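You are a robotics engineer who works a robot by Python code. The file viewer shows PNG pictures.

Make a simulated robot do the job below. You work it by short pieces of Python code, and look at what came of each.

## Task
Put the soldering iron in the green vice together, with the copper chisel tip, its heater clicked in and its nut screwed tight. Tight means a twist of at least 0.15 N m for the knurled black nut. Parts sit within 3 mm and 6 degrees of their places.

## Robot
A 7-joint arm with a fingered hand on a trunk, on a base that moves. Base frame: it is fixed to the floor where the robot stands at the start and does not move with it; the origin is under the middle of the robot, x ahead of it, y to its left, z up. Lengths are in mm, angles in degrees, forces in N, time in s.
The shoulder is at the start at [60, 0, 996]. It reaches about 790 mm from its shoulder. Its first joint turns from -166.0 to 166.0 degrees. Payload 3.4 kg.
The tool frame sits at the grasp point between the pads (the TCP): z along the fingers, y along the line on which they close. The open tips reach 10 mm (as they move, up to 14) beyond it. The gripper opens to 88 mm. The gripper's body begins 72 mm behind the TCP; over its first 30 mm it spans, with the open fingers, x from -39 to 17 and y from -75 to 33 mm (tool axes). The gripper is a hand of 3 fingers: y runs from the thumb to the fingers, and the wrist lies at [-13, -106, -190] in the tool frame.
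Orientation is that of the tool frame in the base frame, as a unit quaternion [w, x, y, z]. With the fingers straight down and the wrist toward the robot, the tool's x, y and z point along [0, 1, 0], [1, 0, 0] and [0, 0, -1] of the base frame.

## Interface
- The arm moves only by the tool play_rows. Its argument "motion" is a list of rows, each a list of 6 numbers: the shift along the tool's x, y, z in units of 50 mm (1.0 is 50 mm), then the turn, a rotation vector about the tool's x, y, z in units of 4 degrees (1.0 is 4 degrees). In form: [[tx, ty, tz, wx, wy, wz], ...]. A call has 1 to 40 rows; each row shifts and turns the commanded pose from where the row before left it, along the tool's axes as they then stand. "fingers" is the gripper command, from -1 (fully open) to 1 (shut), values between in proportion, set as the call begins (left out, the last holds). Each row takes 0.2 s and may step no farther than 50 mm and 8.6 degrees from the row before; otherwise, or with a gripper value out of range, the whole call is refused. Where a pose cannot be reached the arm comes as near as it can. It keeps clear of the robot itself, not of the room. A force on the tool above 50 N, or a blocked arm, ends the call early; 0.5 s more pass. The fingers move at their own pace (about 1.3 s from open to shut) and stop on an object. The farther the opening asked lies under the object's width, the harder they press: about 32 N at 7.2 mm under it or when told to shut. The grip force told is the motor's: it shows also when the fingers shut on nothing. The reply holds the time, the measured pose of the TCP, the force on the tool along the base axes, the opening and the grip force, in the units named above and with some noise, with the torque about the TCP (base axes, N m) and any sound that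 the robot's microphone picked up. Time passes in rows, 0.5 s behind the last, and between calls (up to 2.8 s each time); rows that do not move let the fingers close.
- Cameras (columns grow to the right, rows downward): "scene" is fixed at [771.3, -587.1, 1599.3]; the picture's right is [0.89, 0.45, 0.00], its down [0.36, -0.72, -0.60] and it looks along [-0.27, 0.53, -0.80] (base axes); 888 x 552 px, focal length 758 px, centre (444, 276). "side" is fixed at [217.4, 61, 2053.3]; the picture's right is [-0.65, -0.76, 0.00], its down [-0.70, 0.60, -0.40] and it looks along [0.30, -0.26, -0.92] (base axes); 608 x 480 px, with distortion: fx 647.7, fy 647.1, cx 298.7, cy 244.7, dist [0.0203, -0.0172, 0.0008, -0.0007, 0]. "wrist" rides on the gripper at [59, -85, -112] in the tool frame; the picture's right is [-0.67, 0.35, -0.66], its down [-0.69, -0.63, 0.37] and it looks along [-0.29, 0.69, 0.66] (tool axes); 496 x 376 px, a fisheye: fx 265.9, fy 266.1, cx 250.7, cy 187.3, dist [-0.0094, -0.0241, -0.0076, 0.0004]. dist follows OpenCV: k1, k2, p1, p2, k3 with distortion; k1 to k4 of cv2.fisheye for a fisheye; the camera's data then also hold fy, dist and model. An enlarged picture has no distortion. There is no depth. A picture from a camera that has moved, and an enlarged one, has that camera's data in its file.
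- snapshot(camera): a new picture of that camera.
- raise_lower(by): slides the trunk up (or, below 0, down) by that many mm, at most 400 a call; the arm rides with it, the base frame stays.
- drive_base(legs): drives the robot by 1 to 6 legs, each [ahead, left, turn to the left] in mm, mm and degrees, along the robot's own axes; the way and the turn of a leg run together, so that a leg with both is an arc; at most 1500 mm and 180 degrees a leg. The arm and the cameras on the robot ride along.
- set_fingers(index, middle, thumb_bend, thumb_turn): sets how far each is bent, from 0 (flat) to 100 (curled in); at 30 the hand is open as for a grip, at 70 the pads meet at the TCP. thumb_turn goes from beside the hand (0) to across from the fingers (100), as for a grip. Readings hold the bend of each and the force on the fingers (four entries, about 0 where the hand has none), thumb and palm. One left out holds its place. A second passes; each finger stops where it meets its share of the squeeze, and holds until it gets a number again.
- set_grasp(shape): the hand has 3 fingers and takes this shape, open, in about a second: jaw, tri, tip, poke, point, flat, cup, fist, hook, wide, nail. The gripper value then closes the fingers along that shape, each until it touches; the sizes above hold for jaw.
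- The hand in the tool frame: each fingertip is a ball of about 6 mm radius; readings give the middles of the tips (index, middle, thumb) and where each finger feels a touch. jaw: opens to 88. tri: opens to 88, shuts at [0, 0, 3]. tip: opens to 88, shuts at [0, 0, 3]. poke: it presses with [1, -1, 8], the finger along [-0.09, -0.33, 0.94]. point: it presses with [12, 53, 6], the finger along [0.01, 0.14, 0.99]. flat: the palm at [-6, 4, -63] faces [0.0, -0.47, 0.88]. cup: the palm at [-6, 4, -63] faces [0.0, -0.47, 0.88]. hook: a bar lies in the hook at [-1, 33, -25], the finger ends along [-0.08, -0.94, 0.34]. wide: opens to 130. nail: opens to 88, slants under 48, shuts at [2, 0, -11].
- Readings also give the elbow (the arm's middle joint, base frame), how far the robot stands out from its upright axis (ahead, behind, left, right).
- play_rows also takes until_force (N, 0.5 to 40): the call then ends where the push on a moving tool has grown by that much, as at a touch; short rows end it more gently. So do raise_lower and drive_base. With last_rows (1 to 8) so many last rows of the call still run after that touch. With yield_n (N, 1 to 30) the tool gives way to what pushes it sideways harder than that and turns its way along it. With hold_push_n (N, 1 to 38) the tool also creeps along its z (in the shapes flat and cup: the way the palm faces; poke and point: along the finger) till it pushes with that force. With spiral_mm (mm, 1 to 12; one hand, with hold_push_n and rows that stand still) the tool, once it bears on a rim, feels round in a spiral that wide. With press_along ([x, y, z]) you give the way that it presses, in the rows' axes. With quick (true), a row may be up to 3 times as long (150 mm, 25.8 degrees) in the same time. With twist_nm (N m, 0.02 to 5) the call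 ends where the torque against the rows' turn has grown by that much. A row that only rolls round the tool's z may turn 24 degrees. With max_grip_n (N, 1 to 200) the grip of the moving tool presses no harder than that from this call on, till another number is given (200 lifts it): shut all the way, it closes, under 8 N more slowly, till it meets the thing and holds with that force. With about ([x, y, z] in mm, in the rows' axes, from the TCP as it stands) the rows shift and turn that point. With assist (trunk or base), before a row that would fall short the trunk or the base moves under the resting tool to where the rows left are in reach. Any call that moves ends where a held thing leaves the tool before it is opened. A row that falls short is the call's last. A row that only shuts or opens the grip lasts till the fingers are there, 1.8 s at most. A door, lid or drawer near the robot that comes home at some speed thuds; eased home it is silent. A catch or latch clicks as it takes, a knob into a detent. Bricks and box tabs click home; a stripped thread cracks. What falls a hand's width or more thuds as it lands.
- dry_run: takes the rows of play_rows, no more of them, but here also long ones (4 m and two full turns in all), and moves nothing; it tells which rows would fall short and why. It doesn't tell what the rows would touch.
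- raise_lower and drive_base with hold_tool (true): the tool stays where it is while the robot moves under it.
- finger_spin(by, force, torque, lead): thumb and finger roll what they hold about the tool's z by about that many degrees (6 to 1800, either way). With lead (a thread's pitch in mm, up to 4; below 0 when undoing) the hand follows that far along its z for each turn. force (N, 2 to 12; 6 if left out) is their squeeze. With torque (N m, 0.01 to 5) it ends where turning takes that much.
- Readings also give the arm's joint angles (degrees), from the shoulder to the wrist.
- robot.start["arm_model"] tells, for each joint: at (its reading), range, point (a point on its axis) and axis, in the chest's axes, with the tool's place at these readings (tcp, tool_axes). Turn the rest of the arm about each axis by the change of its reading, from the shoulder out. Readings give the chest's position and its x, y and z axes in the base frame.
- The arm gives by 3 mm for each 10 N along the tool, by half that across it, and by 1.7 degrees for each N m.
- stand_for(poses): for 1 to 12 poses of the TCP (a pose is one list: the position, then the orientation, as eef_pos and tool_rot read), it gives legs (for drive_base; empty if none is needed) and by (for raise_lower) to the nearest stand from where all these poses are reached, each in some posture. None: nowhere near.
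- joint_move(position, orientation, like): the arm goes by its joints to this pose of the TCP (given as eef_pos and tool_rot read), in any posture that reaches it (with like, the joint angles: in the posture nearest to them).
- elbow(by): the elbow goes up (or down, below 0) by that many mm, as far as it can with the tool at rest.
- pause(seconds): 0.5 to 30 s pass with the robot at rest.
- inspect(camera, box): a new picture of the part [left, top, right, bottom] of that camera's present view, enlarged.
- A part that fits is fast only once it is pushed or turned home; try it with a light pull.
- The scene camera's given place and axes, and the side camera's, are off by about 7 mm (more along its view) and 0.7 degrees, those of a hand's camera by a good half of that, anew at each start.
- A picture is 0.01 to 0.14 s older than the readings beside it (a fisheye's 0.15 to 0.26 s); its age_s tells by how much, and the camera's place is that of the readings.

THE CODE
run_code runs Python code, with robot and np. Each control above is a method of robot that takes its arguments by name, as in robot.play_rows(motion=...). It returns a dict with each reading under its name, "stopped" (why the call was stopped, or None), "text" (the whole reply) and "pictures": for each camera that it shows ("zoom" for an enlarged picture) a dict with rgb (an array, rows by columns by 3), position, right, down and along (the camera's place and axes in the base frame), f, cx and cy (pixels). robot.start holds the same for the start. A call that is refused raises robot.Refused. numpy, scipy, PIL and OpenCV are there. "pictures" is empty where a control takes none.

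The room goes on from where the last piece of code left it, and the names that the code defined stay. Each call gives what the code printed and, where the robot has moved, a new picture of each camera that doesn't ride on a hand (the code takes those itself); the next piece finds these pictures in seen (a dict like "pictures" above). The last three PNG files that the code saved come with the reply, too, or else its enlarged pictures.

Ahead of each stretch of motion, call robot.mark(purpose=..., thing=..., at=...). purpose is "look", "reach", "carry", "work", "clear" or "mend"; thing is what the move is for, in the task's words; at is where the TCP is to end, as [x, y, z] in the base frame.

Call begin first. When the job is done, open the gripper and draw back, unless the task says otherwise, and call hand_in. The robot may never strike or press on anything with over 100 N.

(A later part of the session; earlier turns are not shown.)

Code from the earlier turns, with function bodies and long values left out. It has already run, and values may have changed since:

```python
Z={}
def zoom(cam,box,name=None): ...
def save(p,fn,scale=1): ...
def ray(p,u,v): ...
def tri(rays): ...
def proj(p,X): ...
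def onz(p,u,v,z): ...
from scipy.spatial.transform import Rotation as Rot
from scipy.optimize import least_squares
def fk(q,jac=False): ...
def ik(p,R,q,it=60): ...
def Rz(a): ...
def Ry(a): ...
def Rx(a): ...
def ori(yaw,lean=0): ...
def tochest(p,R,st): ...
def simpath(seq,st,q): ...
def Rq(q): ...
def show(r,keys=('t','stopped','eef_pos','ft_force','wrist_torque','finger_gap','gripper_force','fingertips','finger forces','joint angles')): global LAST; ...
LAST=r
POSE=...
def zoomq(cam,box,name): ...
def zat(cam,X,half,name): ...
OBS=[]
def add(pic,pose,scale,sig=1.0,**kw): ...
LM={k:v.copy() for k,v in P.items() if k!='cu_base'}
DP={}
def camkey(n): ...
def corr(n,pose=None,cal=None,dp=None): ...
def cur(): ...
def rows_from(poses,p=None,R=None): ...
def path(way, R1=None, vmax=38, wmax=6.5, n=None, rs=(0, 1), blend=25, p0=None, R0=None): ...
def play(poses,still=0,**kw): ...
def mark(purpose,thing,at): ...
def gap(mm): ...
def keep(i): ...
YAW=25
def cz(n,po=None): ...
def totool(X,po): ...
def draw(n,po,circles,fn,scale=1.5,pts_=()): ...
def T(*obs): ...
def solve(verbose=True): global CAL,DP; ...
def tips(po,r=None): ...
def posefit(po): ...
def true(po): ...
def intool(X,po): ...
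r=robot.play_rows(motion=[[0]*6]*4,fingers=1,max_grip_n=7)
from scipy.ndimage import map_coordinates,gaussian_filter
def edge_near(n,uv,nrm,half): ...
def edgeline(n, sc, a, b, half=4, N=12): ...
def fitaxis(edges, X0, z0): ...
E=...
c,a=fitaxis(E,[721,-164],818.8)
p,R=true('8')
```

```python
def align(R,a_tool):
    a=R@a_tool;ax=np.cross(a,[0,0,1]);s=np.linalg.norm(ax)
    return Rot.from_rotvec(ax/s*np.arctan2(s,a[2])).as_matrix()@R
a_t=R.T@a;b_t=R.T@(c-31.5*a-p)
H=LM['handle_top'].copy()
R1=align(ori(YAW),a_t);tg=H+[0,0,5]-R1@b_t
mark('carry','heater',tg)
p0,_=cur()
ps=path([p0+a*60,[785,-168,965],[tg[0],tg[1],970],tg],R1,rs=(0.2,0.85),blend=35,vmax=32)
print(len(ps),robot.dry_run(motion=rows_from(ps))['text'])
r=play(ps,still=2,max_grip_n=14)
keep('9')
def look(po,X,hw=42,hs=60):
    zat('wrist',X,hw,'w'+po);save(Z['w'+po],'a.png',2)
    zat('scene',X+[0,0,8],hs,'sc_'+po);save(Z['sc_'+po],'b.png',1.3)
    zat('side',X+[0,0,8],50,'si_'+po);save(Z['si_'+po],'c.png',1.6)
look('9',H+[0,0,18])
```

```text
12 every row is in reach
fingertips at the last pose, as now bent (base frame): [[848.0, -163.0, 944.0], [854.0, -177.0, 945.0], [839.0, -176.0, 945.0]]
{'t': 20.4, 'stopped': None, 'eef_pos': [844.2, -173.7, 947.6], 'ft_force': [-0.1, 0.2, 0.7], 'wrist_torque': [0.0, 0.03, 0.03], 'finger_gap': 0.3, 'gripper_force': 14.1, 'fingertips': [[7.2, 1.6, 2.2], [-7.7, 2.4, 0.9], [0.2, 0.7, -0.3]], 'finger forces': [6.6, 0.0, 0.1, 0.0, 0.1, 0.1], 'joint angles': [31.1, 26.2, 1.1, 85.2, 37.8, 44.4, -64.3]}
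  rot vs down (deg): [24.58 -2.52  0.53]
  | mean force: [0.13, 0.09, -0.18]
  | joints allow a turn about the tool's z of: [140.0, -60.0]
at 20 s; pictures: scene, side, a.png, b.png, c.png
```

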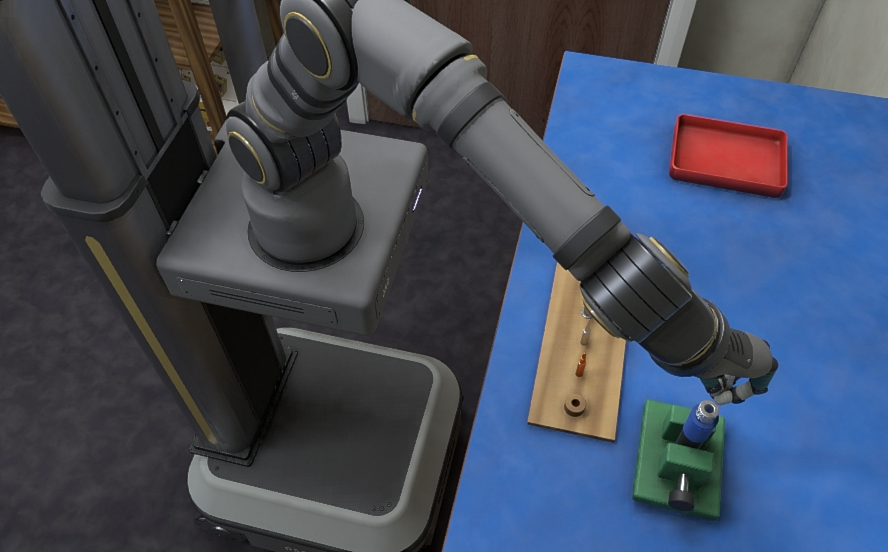

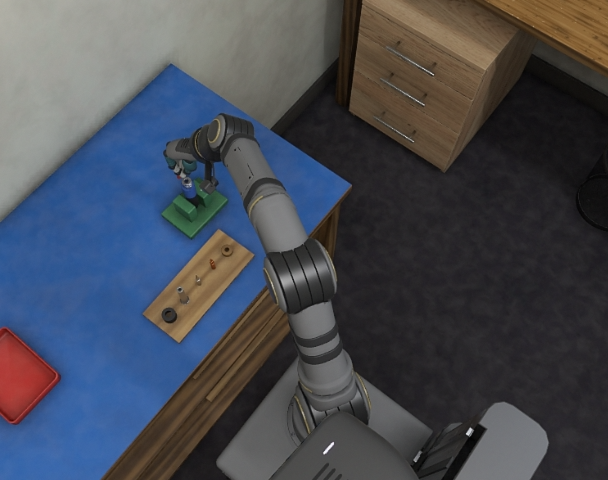

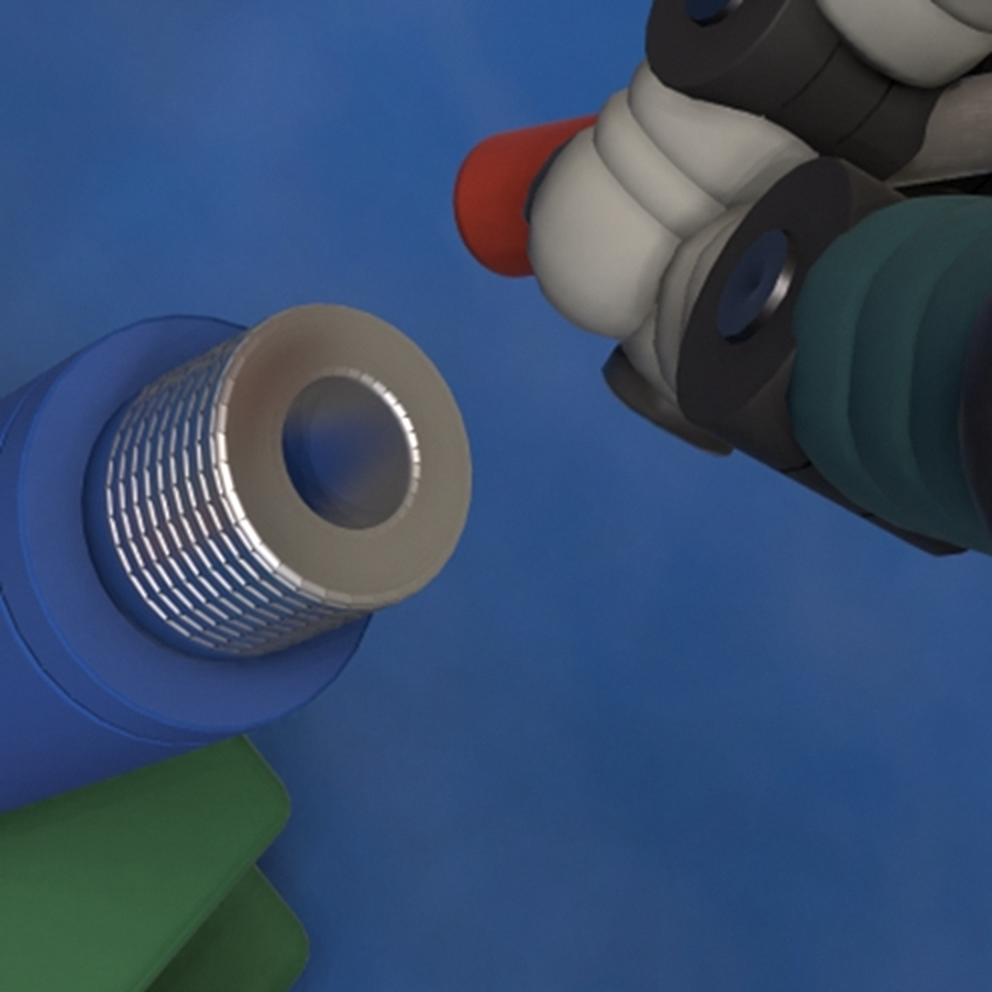

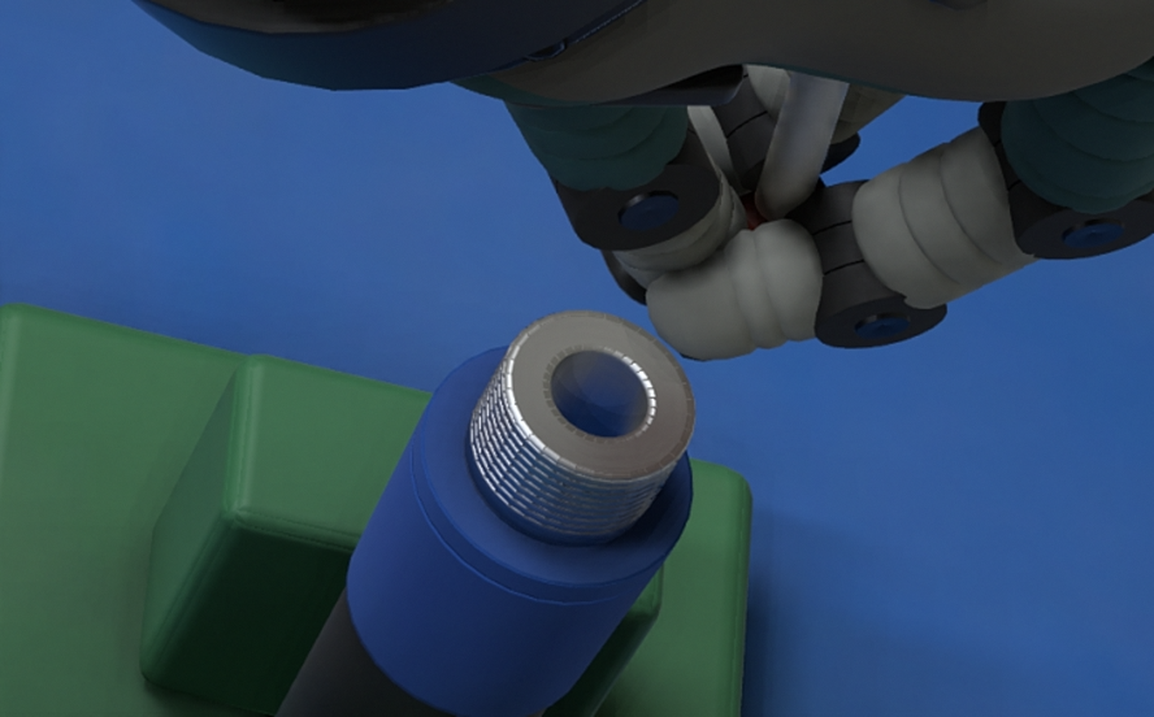

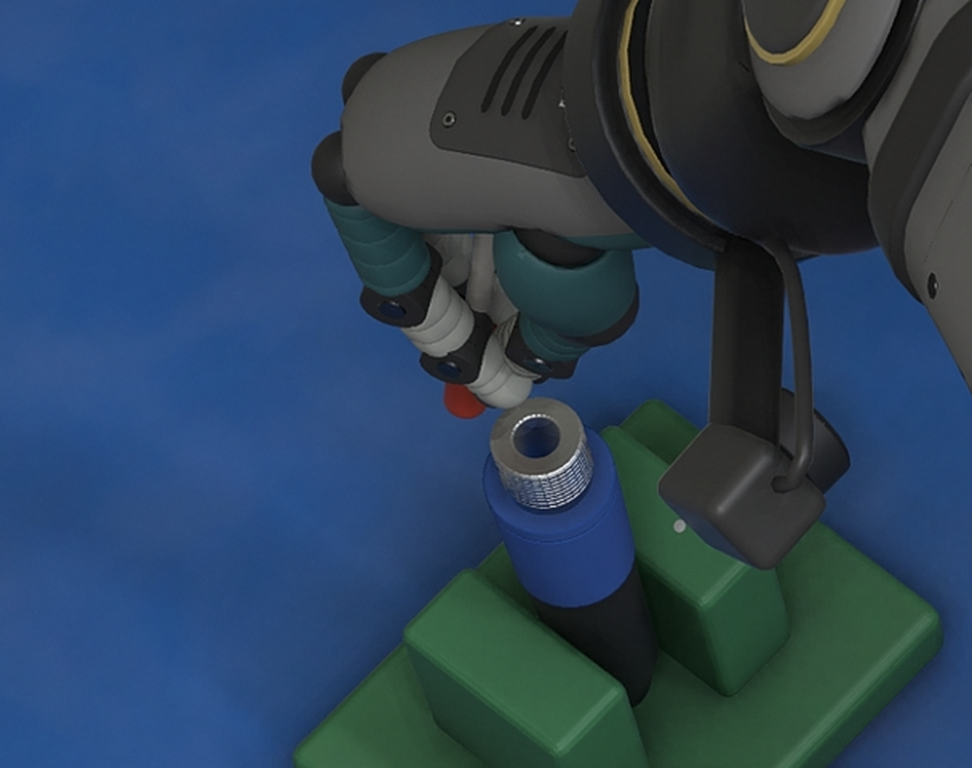

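```python
print(LAST['text'])
zoomq('wrist',[205,175,295,265],'w9b');save(Z['w9b'],'a.png',2)
zoomq('scene',[690,355,770,410],'sc_9b');save(Z['sc_9b'],'b.png',1.3)
zoomq('side',[160,145,210,190],'si_9b');save(Z['si_9b'],'c.png',1.6)
```

```text
t: 20.4
eef_pos: [844.2, -173.7, 947.6]
tool_rot: [0.008, 0.54, 0.841, 0.021]
ft_force: [-0.1, 0.2, 0.7]
mean force: [0.13, 0.09, -0.18]
wrist_torque: [0.0, 0.03, 0.03]
finger_gap: 0.3
gripper_force: 14.1
shape: tri
bend: [72.0, 72.0, 73.0, 100.0]
finger forces: [6.6, 0.0, 0.1, 0.0, 0.1, 0.1]
fingertips: [[7.2, 1.6, 2.2], [-7.7, 2.4, 0.9], [0.2, 0.7, -0.3]]
touch: [[3.9, 4.7, -2.2], -, -]
joint angles: [31.1, 26.2, 1.1, 85.2, 37.8, 44.4, -64.3]
elbow: [456.3, -142.9, 1214.1]
joints allow a turn about the tool's z of: [140.0, -60.0]
trunk travel left (down, up): [-469.0, 121.0]
robot x, y, heading: [260.5, -106.7, 12.4]
stands out: [595.0, 272.0, 281.0, 280.0]
chest position: [263.0, -108.9, 995.0]
chest axes: [[0.9766, 0.2149, 0.0002], [-0.2149, 0.9766, -0.0001], [-0.0002, 0.0001, 1.0]]
at 20 s; pictures: a.png, b.png, c.png
```

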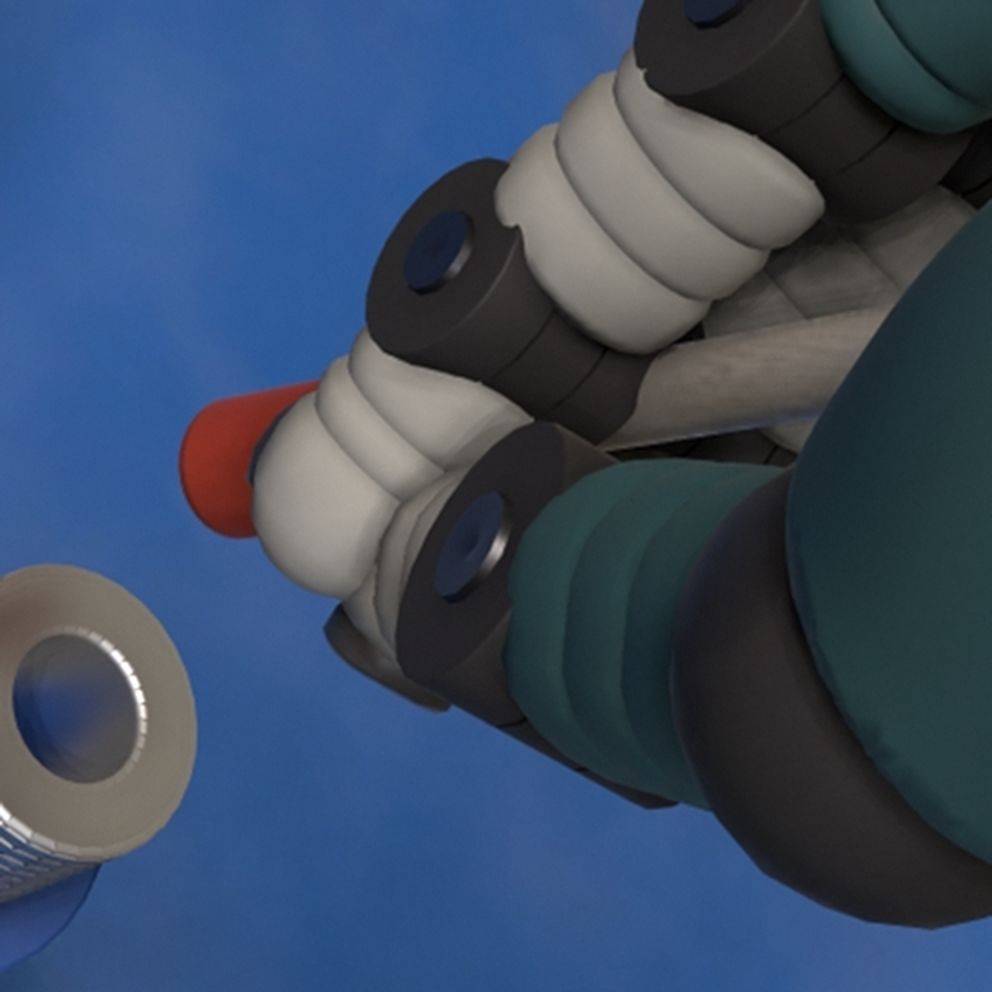

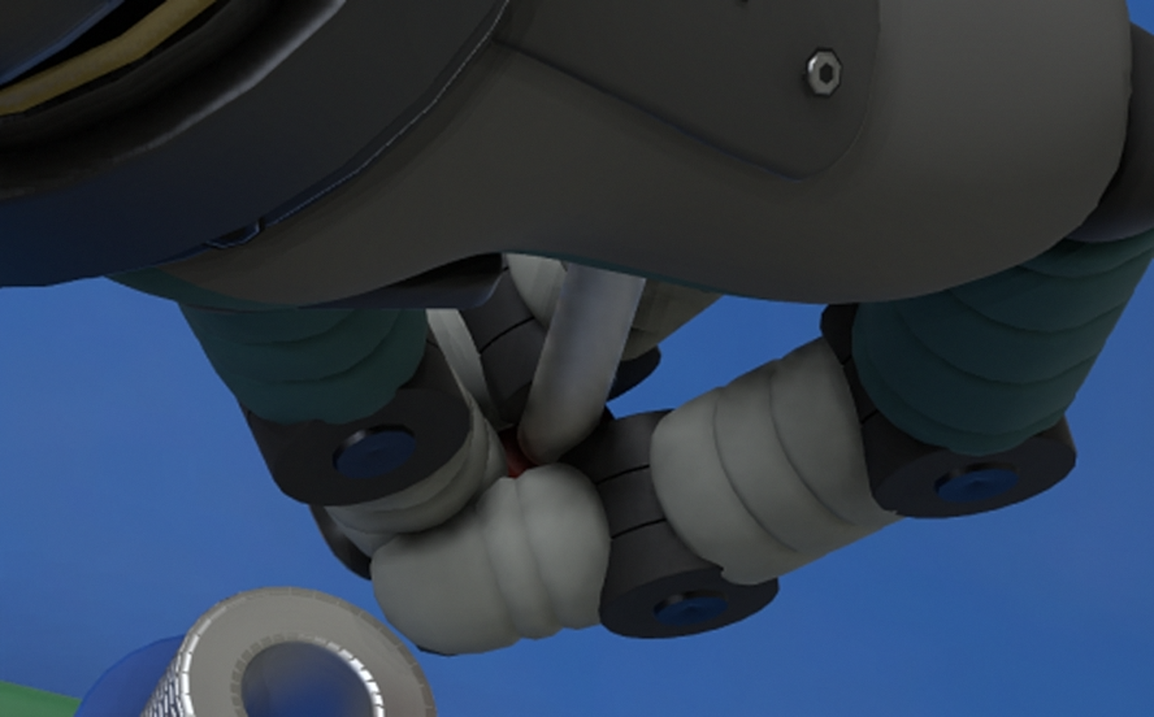

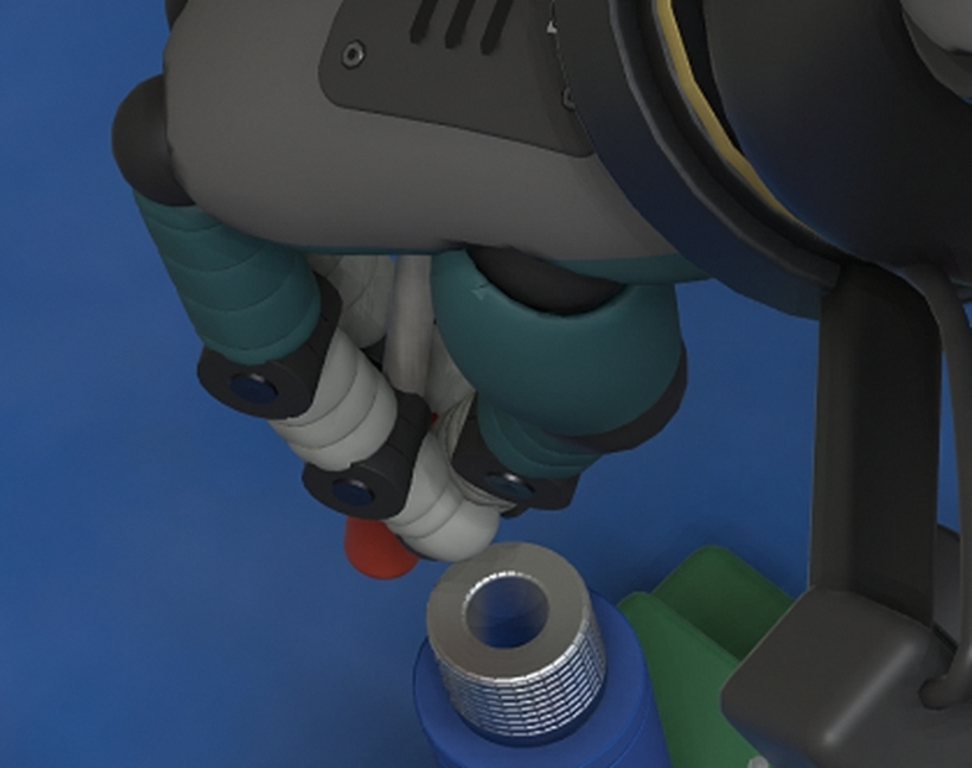

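```python
add('w9','9',2,1.0,handle_top=(351,453));add('w9b','9',2,1.0,handle_top=(80,708))
add('sc_9b','9',1.3*1.85,1.0) 
OBS.append(('sc_9b','9','T_s2',824/1.3,73/1.3,1.8));add('sc_9','9',1.3,1.2,handle_top=(601,394))
add('si_9','9',1.6,1.0,handle_top=(536,436),T_s1=(449,119),T_s2=(517,21))
posefit('9')
E=[('w9b','9',edgeline('w9b',2,(705,340),(880,308)),2.5),('w9b','9',edgeline('w9b',2,(620,448),(805,421)),2.5),('w9b','9',edgeline('w9b',2,(230,397),(315,381)),4.5),
   ('sc_9b',None,edgeline('sc_9b',1.3,(553,322),(526,412),half=5),2.5),('sc_9b',None,edgeline('sc_9b',1.3,(643,283),(608,398),half=5),2.5),
   ('si_9b',None,edgeline('si_9b',1.6,(399,268),(387,348),half=3),2.5)]
c,a=fitaxis(E,[850,-170],945)
def ringfit(obs,c,a,rad,s0,free=True):
    # obs: (pic,pose,scale,u,v) points on the rim; fit the rim's centre
    RS=[ray(cz(n,po),u/s,v/s) for n,po,s,u,v in obs]
    def f(x):
        C=c+a*x[0] if not free else x
        return [np.linalg.norm(o+d*((C-o)@a)/(d@a)-C)-rad for o,d in RS]
    s=least_squares(f,c+a*s0 if free else [s0]);C=s.x if free else c+a*s.x[0]
    print('rim',np.round(C,2),np.round(f(s.x),2));return C
rim=[('w9','9',2,u,v) for u,v in[(470,152),(458,175),(454,205),(461,238),(480,263),(505,275)]]+[('si_9b',None,1.6,u,v) for u,v in[(345,546),(351,565),(366,576),(385,580),(403,575),(414,565)]]
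B=ringfit(rim,c,a,4.4,-25,False);B2=ringfit(rim,c,a,4.4,-25,True)
p,R=true('9');print('tool',np.round(R.T@(B-p),1),np.round(R.T@(B+31.5*a-p),1),np.round(R.T@(B+80*a-p),1),np.round(R.T@a,3))
cs=[(B,4.5,a),(B+31.5*a,4.5,a),(B+50*a,2.5,a),(H,5)]
draw('w9b','9',cs,'a.png',2);draw('sc_9b',None,cs,'b.png',1.3);draw('si_9b',None,cs,'c.png',1.6)
```

```text
pose 9 [ 0.81 -0.15  0.15 -0.24 -0.09 -0.01]
   []
weak edge si_9b [399. 268.] 7
axis at z 945 [ 854.04 -167.39] tilt deg [ -7.58 -10.64] res [0.04, -0.03, -0.01, 0.01, 0.04, -0.97]
rim [ 856.74 -163.58  924.71] [-0.07 -0.18 -0.23 -0.18 -0.18 -0.17 -0.2   0.16  0.26  0.35  0.26  0.13]
rim [ 855.83 -163.38  925.95] [-0.21 -0.22 -0.16 -0.01  0.03  0.05 -0.06  0.2   0.21  0.21  0.07 -0.07]
tool [ 4.3 13.9 23.7] [ 0.9  9.2 -7.3] [ -4.3   1.8 -54.9] [-0.108 -0.151 -0.983]
at 20 s; pictures: a.png, b.png, c.png
```

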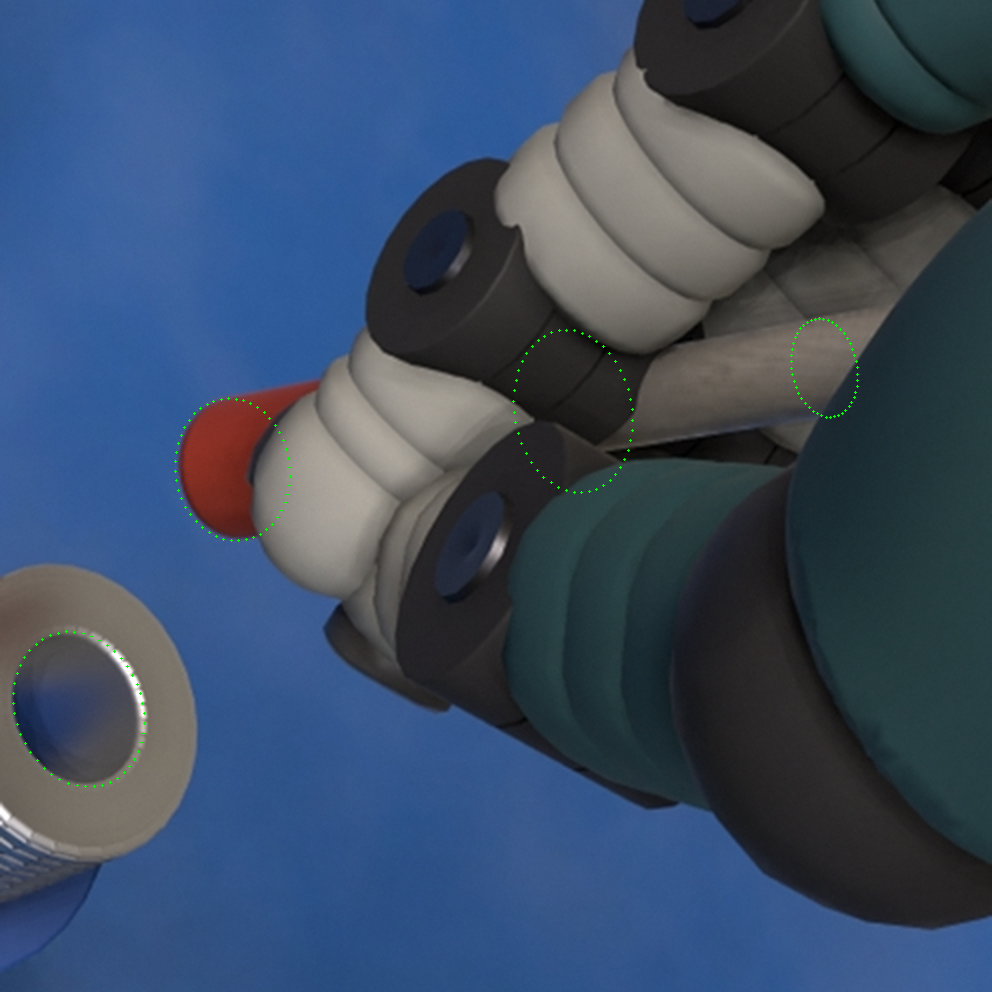

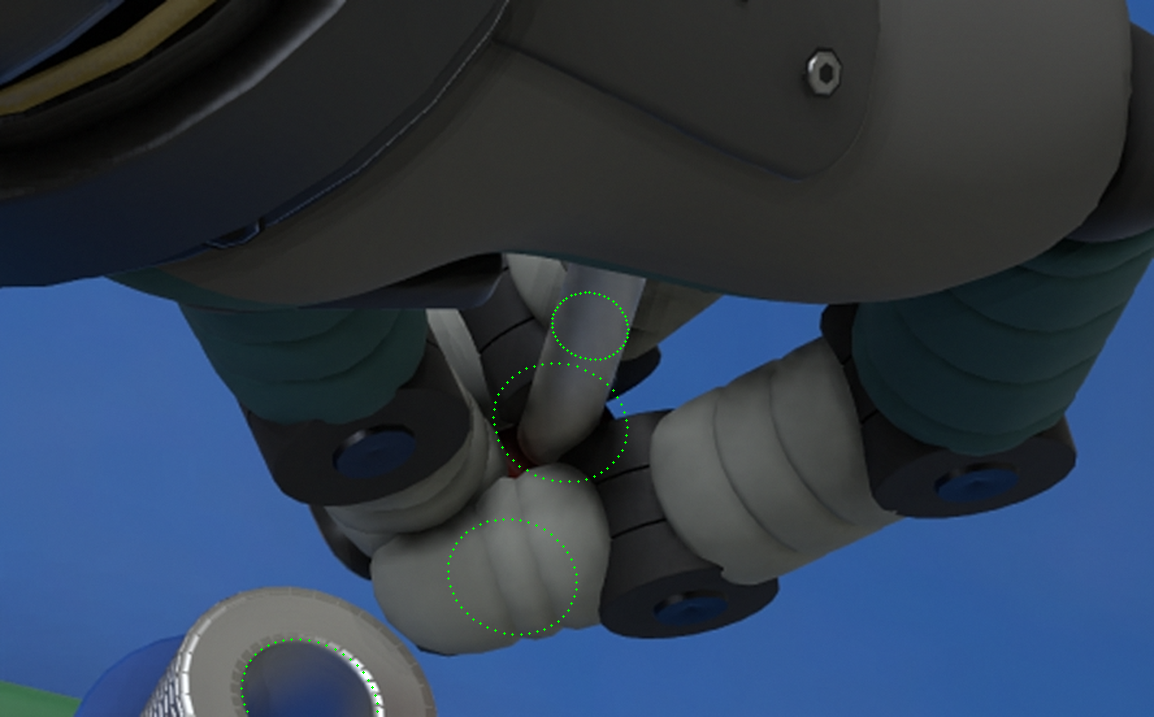

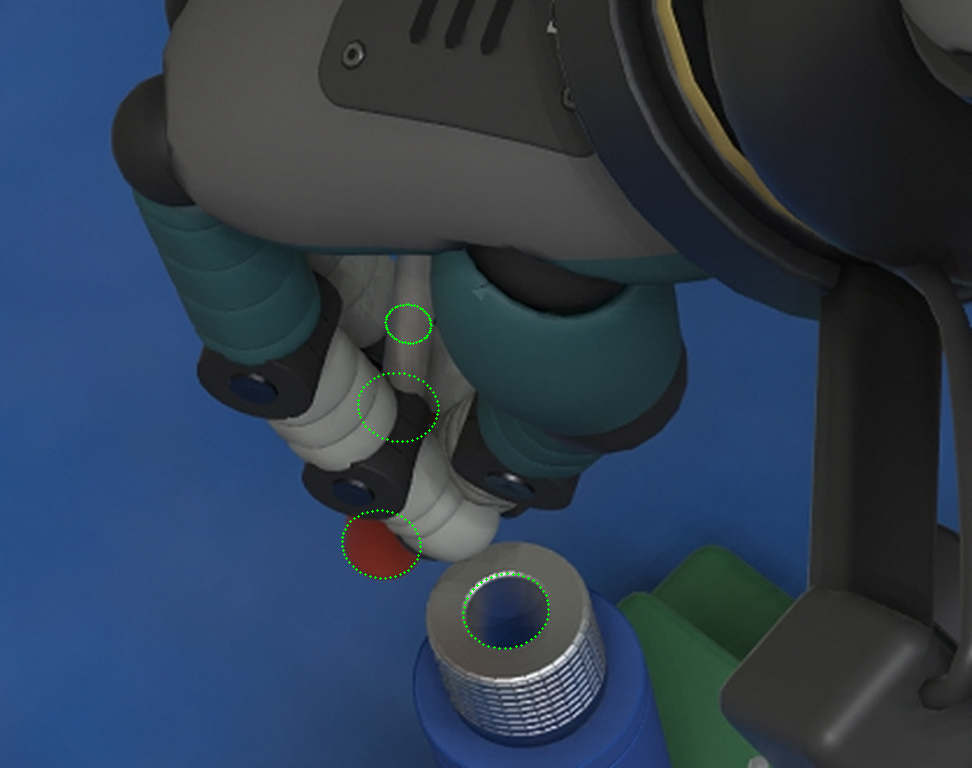

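```python
B=(B+B2)/2*[1,1,1]
a_t=R.T@a;b_t=R.T@(B-p)
def servo(po,pt_tool,a_tool,target,lev=True):
    # wanted reading-pose so that the true pose puts pt_tool at target and a_tool upright
    p,R=true(po);R1=align(R,a_tool) if lev else R;p1=np.array(target)-R1@pt_tool
    pr,Rr=POSE[po];return pr+(p1-p),R1@R.T@Rr
tg,R1=servo('9',b_t,a_t,H+[0,0,3.5]);print(tg)
mark('carry','heater',tg)
p0,_=cur()
ps=path([[tg[0],tg[1],p0[2]],tg],R1,n=7,blend=6,rs=(0,0.8))
r=play(ps,still=2)
keep('10');look('10',H+[0,0,15])
```

```text
[ 838.40643116 -178.01531401  940.35186137]
{'t': 22.3, 'stopped': None, 'eef_pos': [839.4, -178.7, 940.3], 'ft_force': [0.1, -0.8, -0.4], 'wrist_torque': [0.0, -0.02, 0.03], 'finger_gap': 0.3, 'gripper_force': 9.7, 'fingertips': [[7.3, 1.2, 1.7], [-7.7, 2.4, 0.9], [0.2, 0.7, -0.3]], 'finger forces': [5.6, 0.0, 0.1, 0.0, 0.1, 0.0], 'joint angles': [21.6, 28.0, -5.6, 80.4, 21.3, 47.8, -51.5]}
  rot vs down (deg): [24.39  8.79 -6.08]
  | mean force: [0.29, 0.35, -0.04]
  | joints allow a turn about the tool's z of: [130.0, -50.0]
at 22 s; pictures: scene, side, a.png, b.png, c.png
```

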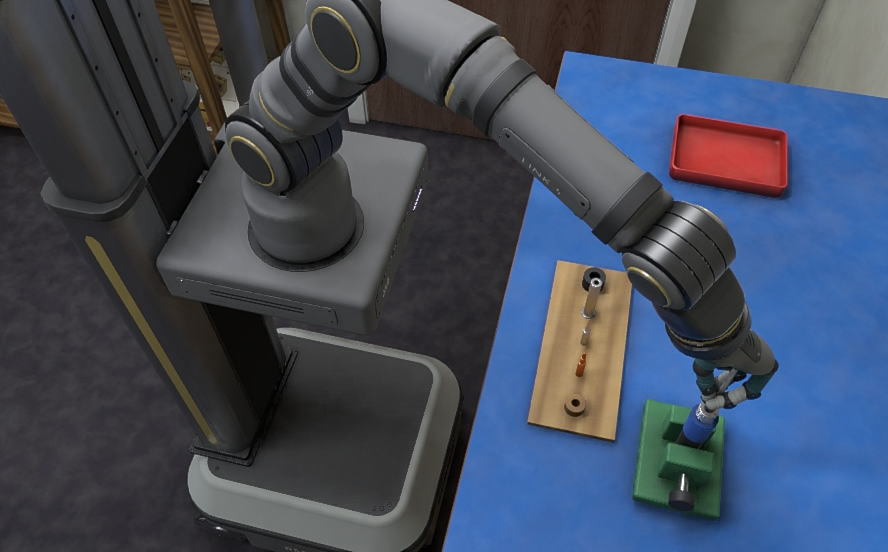

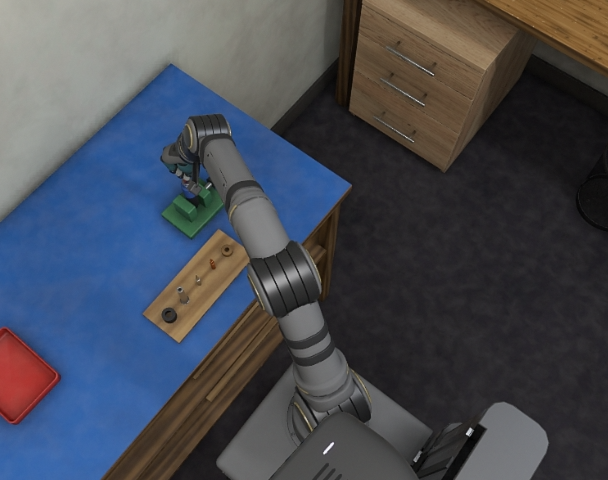

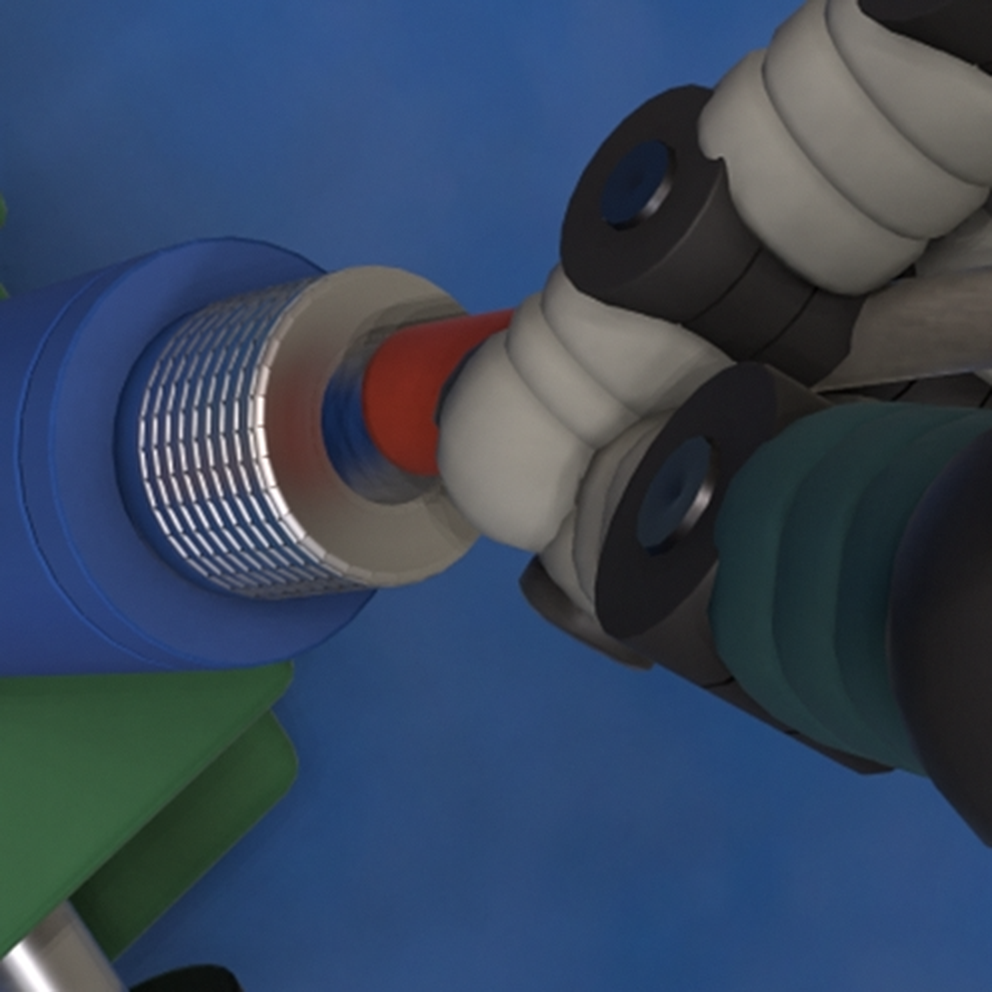

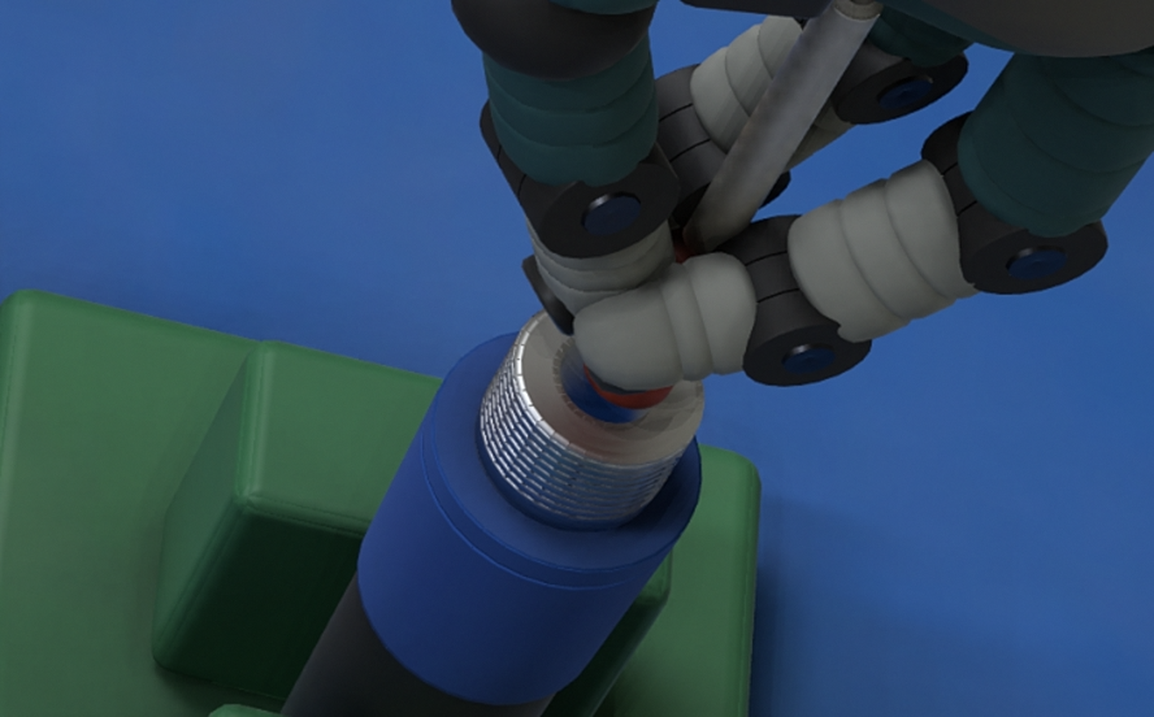

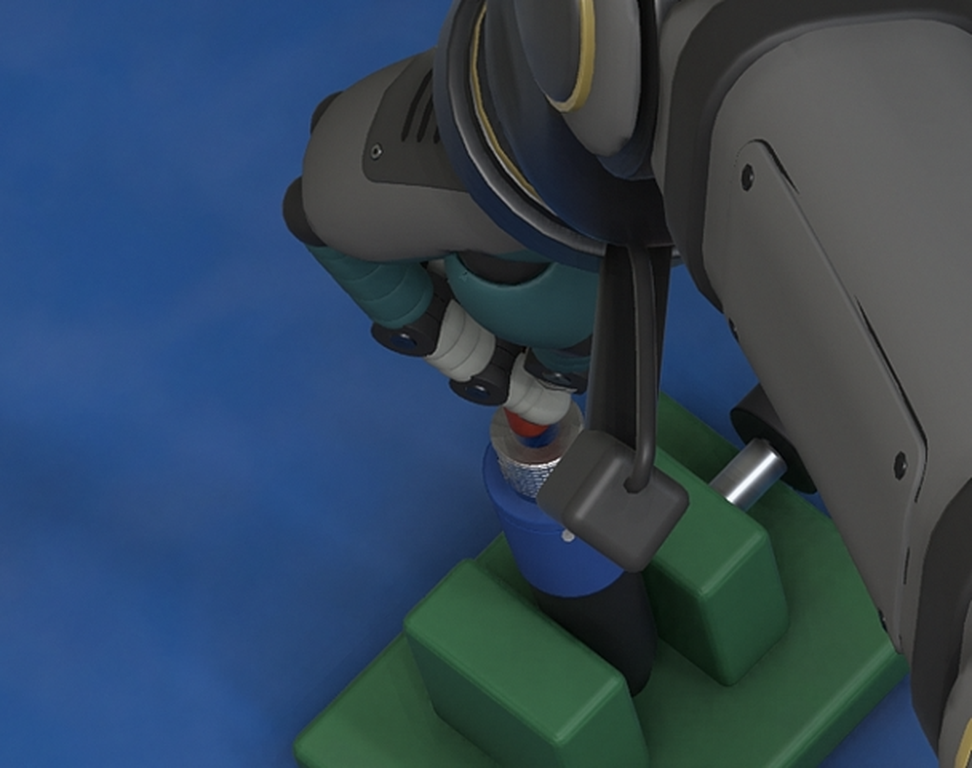

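```python
def snap(n,sc,P_,half=2.5):
    P_=np.array(P_,float)/sc;out=[]
    for i in range(len(P_)):
        d=P_[min(i+1,len(P_)-1)]-P_[max(i-1,0)];d/=np.linalg.norm(d)
        out.append(edge_near(n,P_[i],np.array([-d[1],d[0]]),half)[0])
    return np.array(out)
def rim(n,po,sc,P_,half=2.5): return [(n,po,1,u,v) for u,v in snap(n,sc,P_,half)]
def ringz(obs,z,rad,X0):
    RS=[ray(cz(n,po),u/s,v/s) for n,po,s,u,v in obs]
    def f(x): return [np.linalg.norm((o+d*(z-o[2])/d[2])[:2]-x[:2])-(rad or x[2]) for o,d in RS]
    s=least_squares(f,list(X0[:2])+([] if rad else [5]));print('ringz',np.round(s.x,2),np.round(np.abs(f(s.x)).max(),2));return np.r_[s.x[:2],z]
DP['10']=np.zeros(6)
Hw=ringz(rim('w10','10',2,[(330,385),(322,420),(332,463),(360,495),(395,503)]),H[2],4.85,H)
u=proj(cz('w10','10'),Hw);OBS.append(('w10','10','handle_top',u[0],u[1],1.0));add('si_10','10',1.6,1.0,T_s1=(376,152))
posefit('10')
Hs=ringz(rim('sc_10',None,1.3,[(562,372),(568,396),(588,415),(612,423),(632,421)]),H[2],4.85,H)
rb=rim('w10','10',2,[(385,341),(368,365),(362,400),(369,435),(392,464),(420,475)])+rim('sc_10',None,1.3,[(587,376),(600,395),(615,404),(632,408),(655,404),(667,394)])+rim('si_10',None,1.6,[(508,422),(515,432),(527,437),(540,434)],1.5)
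B=ringfit(rb,H,np.array([0,0,1.]),4.35,3)
E=[('w10','10',edgeline('w10',2,(905,282),(985,268)),2.5),('w10','10',edgeline('w10',2,(830,387),(985,372)),2.5),('w10','10',edgeline('w10',2,(420,324),(505,310)),4.5),
   ('sc_10',None,edgeline('sc_10',1.3,(800,42),(700,205),half=4),2.5),('sc_10',None,edgeline('sc_10',1.3,(868,34),(745,222),half=4),2.5)]
c,a=fitaxis(E,H,B[2])
print('H',H,'pred',true('10')[0]+true('10')[1]@b_t)
```

```text
ringz [ 847.89 -173.24] 0.03
pose 10 [-0.23  0.98 -0.35 -0.07  0.05  0.01]
   []
ringz [ 847.25 -172.4 ] 0.02
rim [ 848.58 -171.76  913.9 ] [ 0.15  0.07 -0.09 -0.17 -0.25 -0.22  0.26  0.13  0.03  0.   -0.04 -0.01
 -0.13 -0.11 -0.04  0.17]
weak edge w10 [905. 282.] 7
weak edge w10 [420. 324.] 8
axis at z 913.9038353020513 [ 848.48 -171.46] tilt deg [-0.14 -0.99] res [0.02, 0.01, 0.0, -0.02, -0.01]
H [ 847.36273957 -172.21191575  911.79069607] pred [ 847.21050525 -171.72814399  914.71567798]
at 22 s; pictures: none, as the robot has not moved
```

```python
p0,R0=cur()
dxy=np.array([-1.2,-0.65,0])
mark('carry','heater',p0+dxy+[0,0,-21])
ps=[(p0+dxy,R0),(p0+dxy+[0,0,-0.5],R0)]+[(p0+dxy+[0,0,-d],R0) for d in(2,4,6.5,9,12,15,17,19,21)]
r=play(ps,still=2,until_force=4)
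keep('11');look('11',H+[0,0,12])
```

```text
{'t': 25.6, 'stopped': None, 'eef_pos': [837.0, -179.5, 919.2], 'ft_force': [0.4, -1.1, 1.4], 'wrist_torque': [-0.01, 0.0, 0.0], 'finger_gap': 0.3, 'gripper_force': 9.6, 'fingertips': [[7.6, 1.1, 2.5], [-7.7, 2.4, 0.9], [-0.1, 2.6, 0.4]], 'finger forces': [0.3, 0.3, 0.0, 0.0, 0.0, 0.0], 'joint angles': [22.2, 28.9, -4.9, 83.0, 22.3, 44.3, -53.2]}
  rot vs down (deg): [24.4   8.54 -6.06]
  | mean force: [-0.38, -0.13, 2.0]
  | joints allow a turn about the tool's z of: [130.0, -60.0]
at 26 s; pictures: scene, side, a.png, b.png, c.png
```

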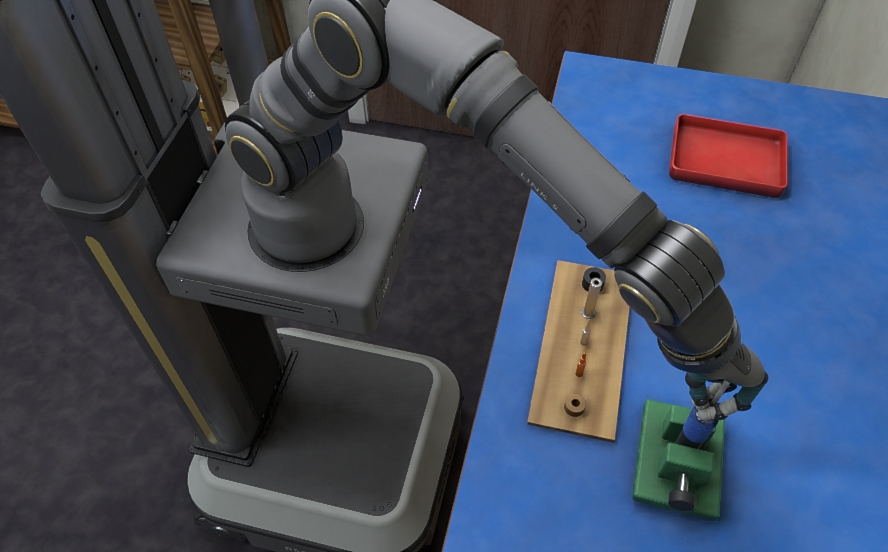

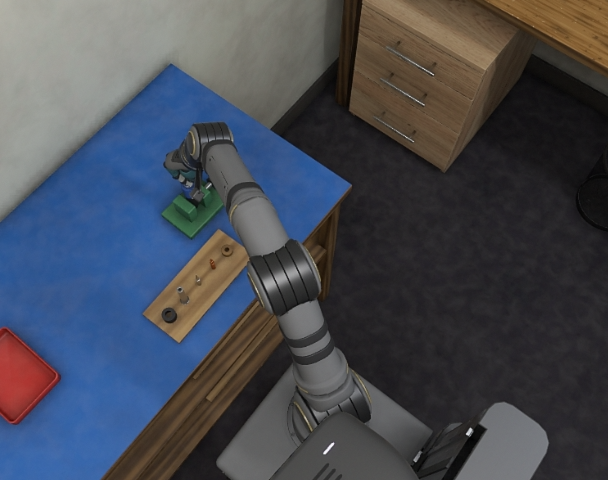

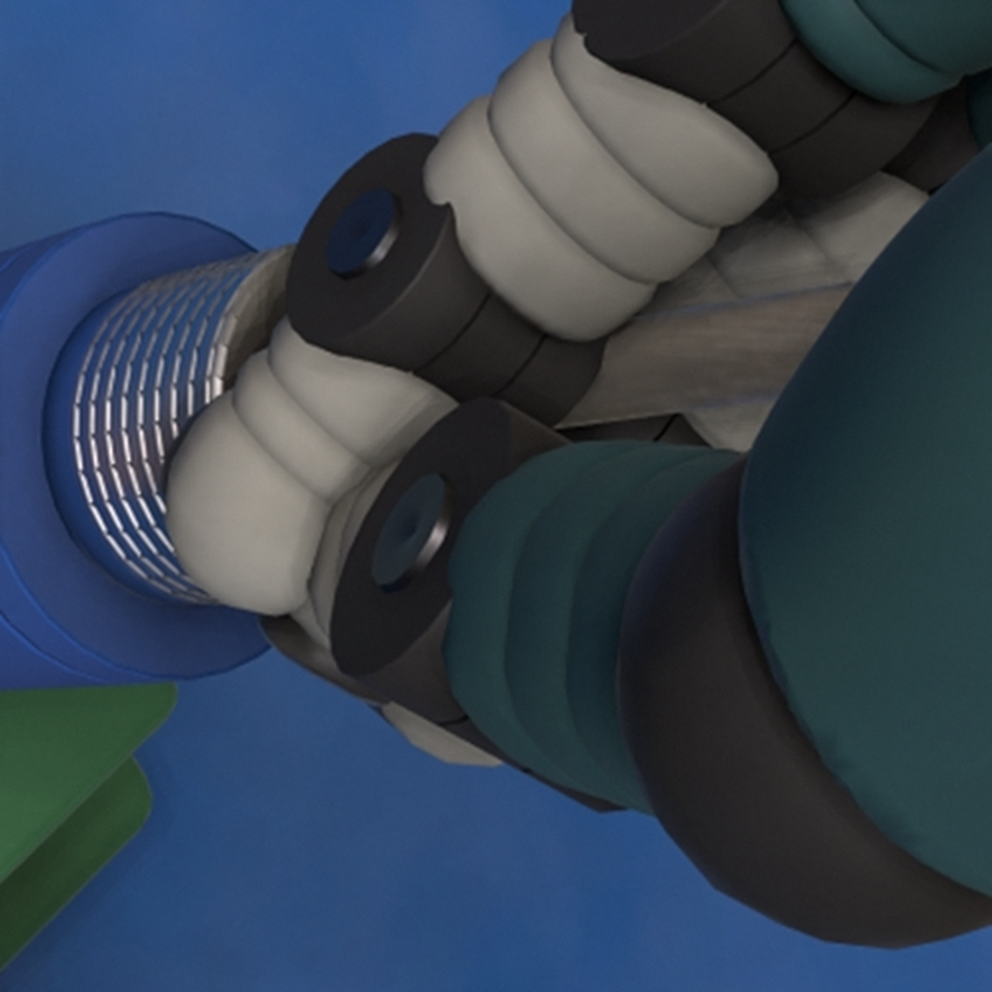

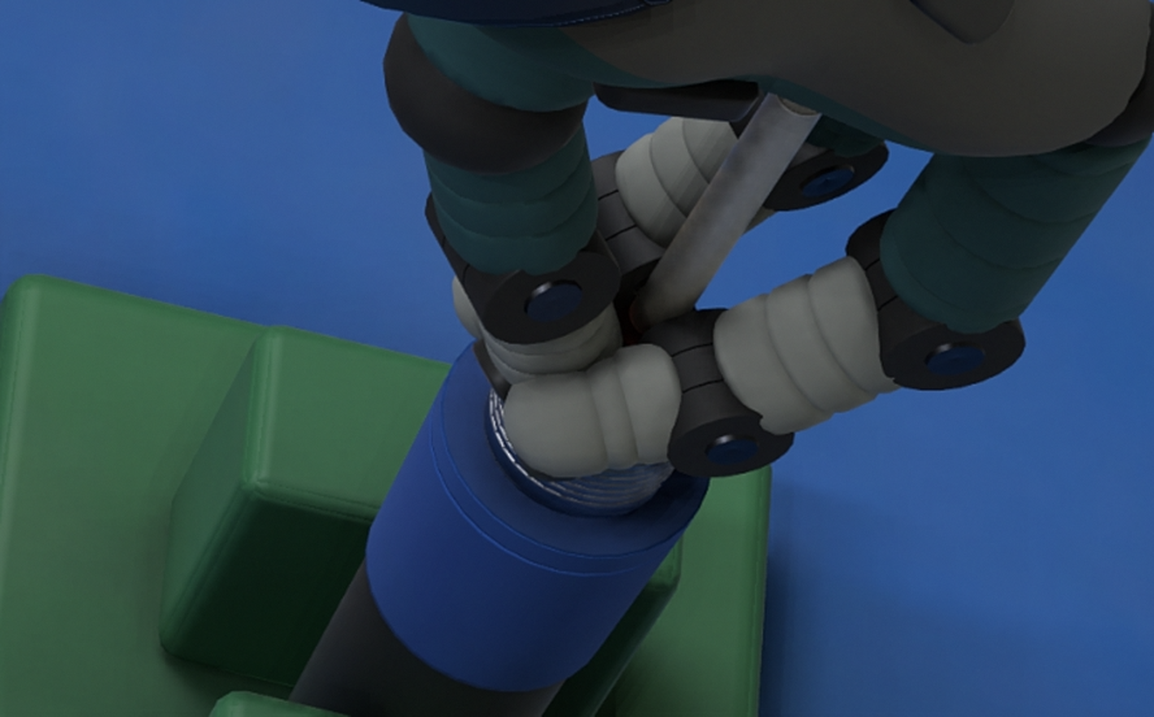

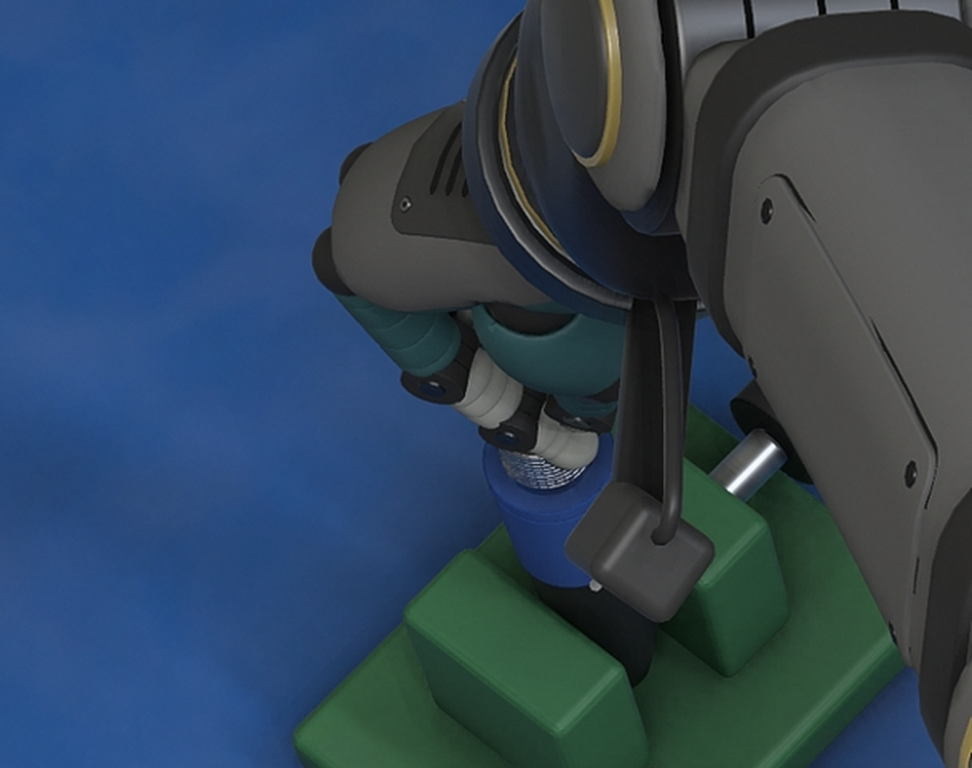

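```python
print(LAST['text'])
zoomq('scene',[690,360,770,410],'sc_11b');save(Z['sc_11b'],'b.png',1.3)
add('si_11','11',1.6,1.0,T_s1=(405,204));DP['11']=DP['10'].copy()
E=[('w11','11',edgeline('w11',2,(660,320),(845,287)),2.5),('w11','11',edgeline('w11',2,(570,427),(675,413)),2.5),
   ('sc_11',None,edgeline('sc_11',1.3,(760,105),(652,277),half=4),2.5),('sc_11',None,edgeline('sc_11',1.3,(815,125),(700,295),half=4),2.5)]
c,a=fitaxis(E,H,H[2])
top=ringfit(rim('sc_11',None,1.3,[(778,98),(786,110),(798,115),(810,115),(819,112)],1.5),c,a,2.5,60,False)
print(top-H)
```

```text
t: 25.6
eef_pos: [837.0, -179.5, 919.2]
tool_rot: [0.004, 0.536, 0.839, -0.091]
ft_force: [0.4, -1.1, 1.4]
mean force: [-0.38, -0.13, 2.0]
wrist_torque: [-0.01, 0.0, 0.0]
finger_gap: 0.3
gripper_force: 9.6
shape: tri
bend: [72.0, 72.0, 75.0, 100.0]
finger forces: [0.3, 0.3, 0.0, 0.0, 0.0, 0.0]
fingertips: [[7.6, 1.1, 2.5], [-7.7, 2.4, 0.9], [-0.1, 2.6, 0.4]]
joint angles: [22.2, 28.9, -4.9, 83.0, 22.3, 44.3, -53.2]
elbow: [473.3, -126.9, 1206.6]
joints allow a turn about the tool's z of: [130.0, -60.0]
trunk travel left (down, up): [-469.0, 121.0]
robot x, y, heading: [260.5, -106.7, 12.4]
stands out: [594.0, 272.0, 281.0, 266.0]
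chest position: [262.9, -108.8, 995.0]
chest axes: [[0.9766, 0.2148, 0.0003], [-0.2148, 0.9766, -0.0002], [-0.0003, 0.0001, 1.0]]
axis at z 911.7906960708273 [ 847.86 -171.14] tilt deg [ 0.71 -1.15] res [0.01, 0.01, 0.02, 0.02]
rim [ 848.59 -172.32  970.87] [-0.01  0.05 -0.01 -0.02 -0.03]
[ 1.23145986 -0.11151572 59.08335573]
at 26 s; pictures: b.png
```

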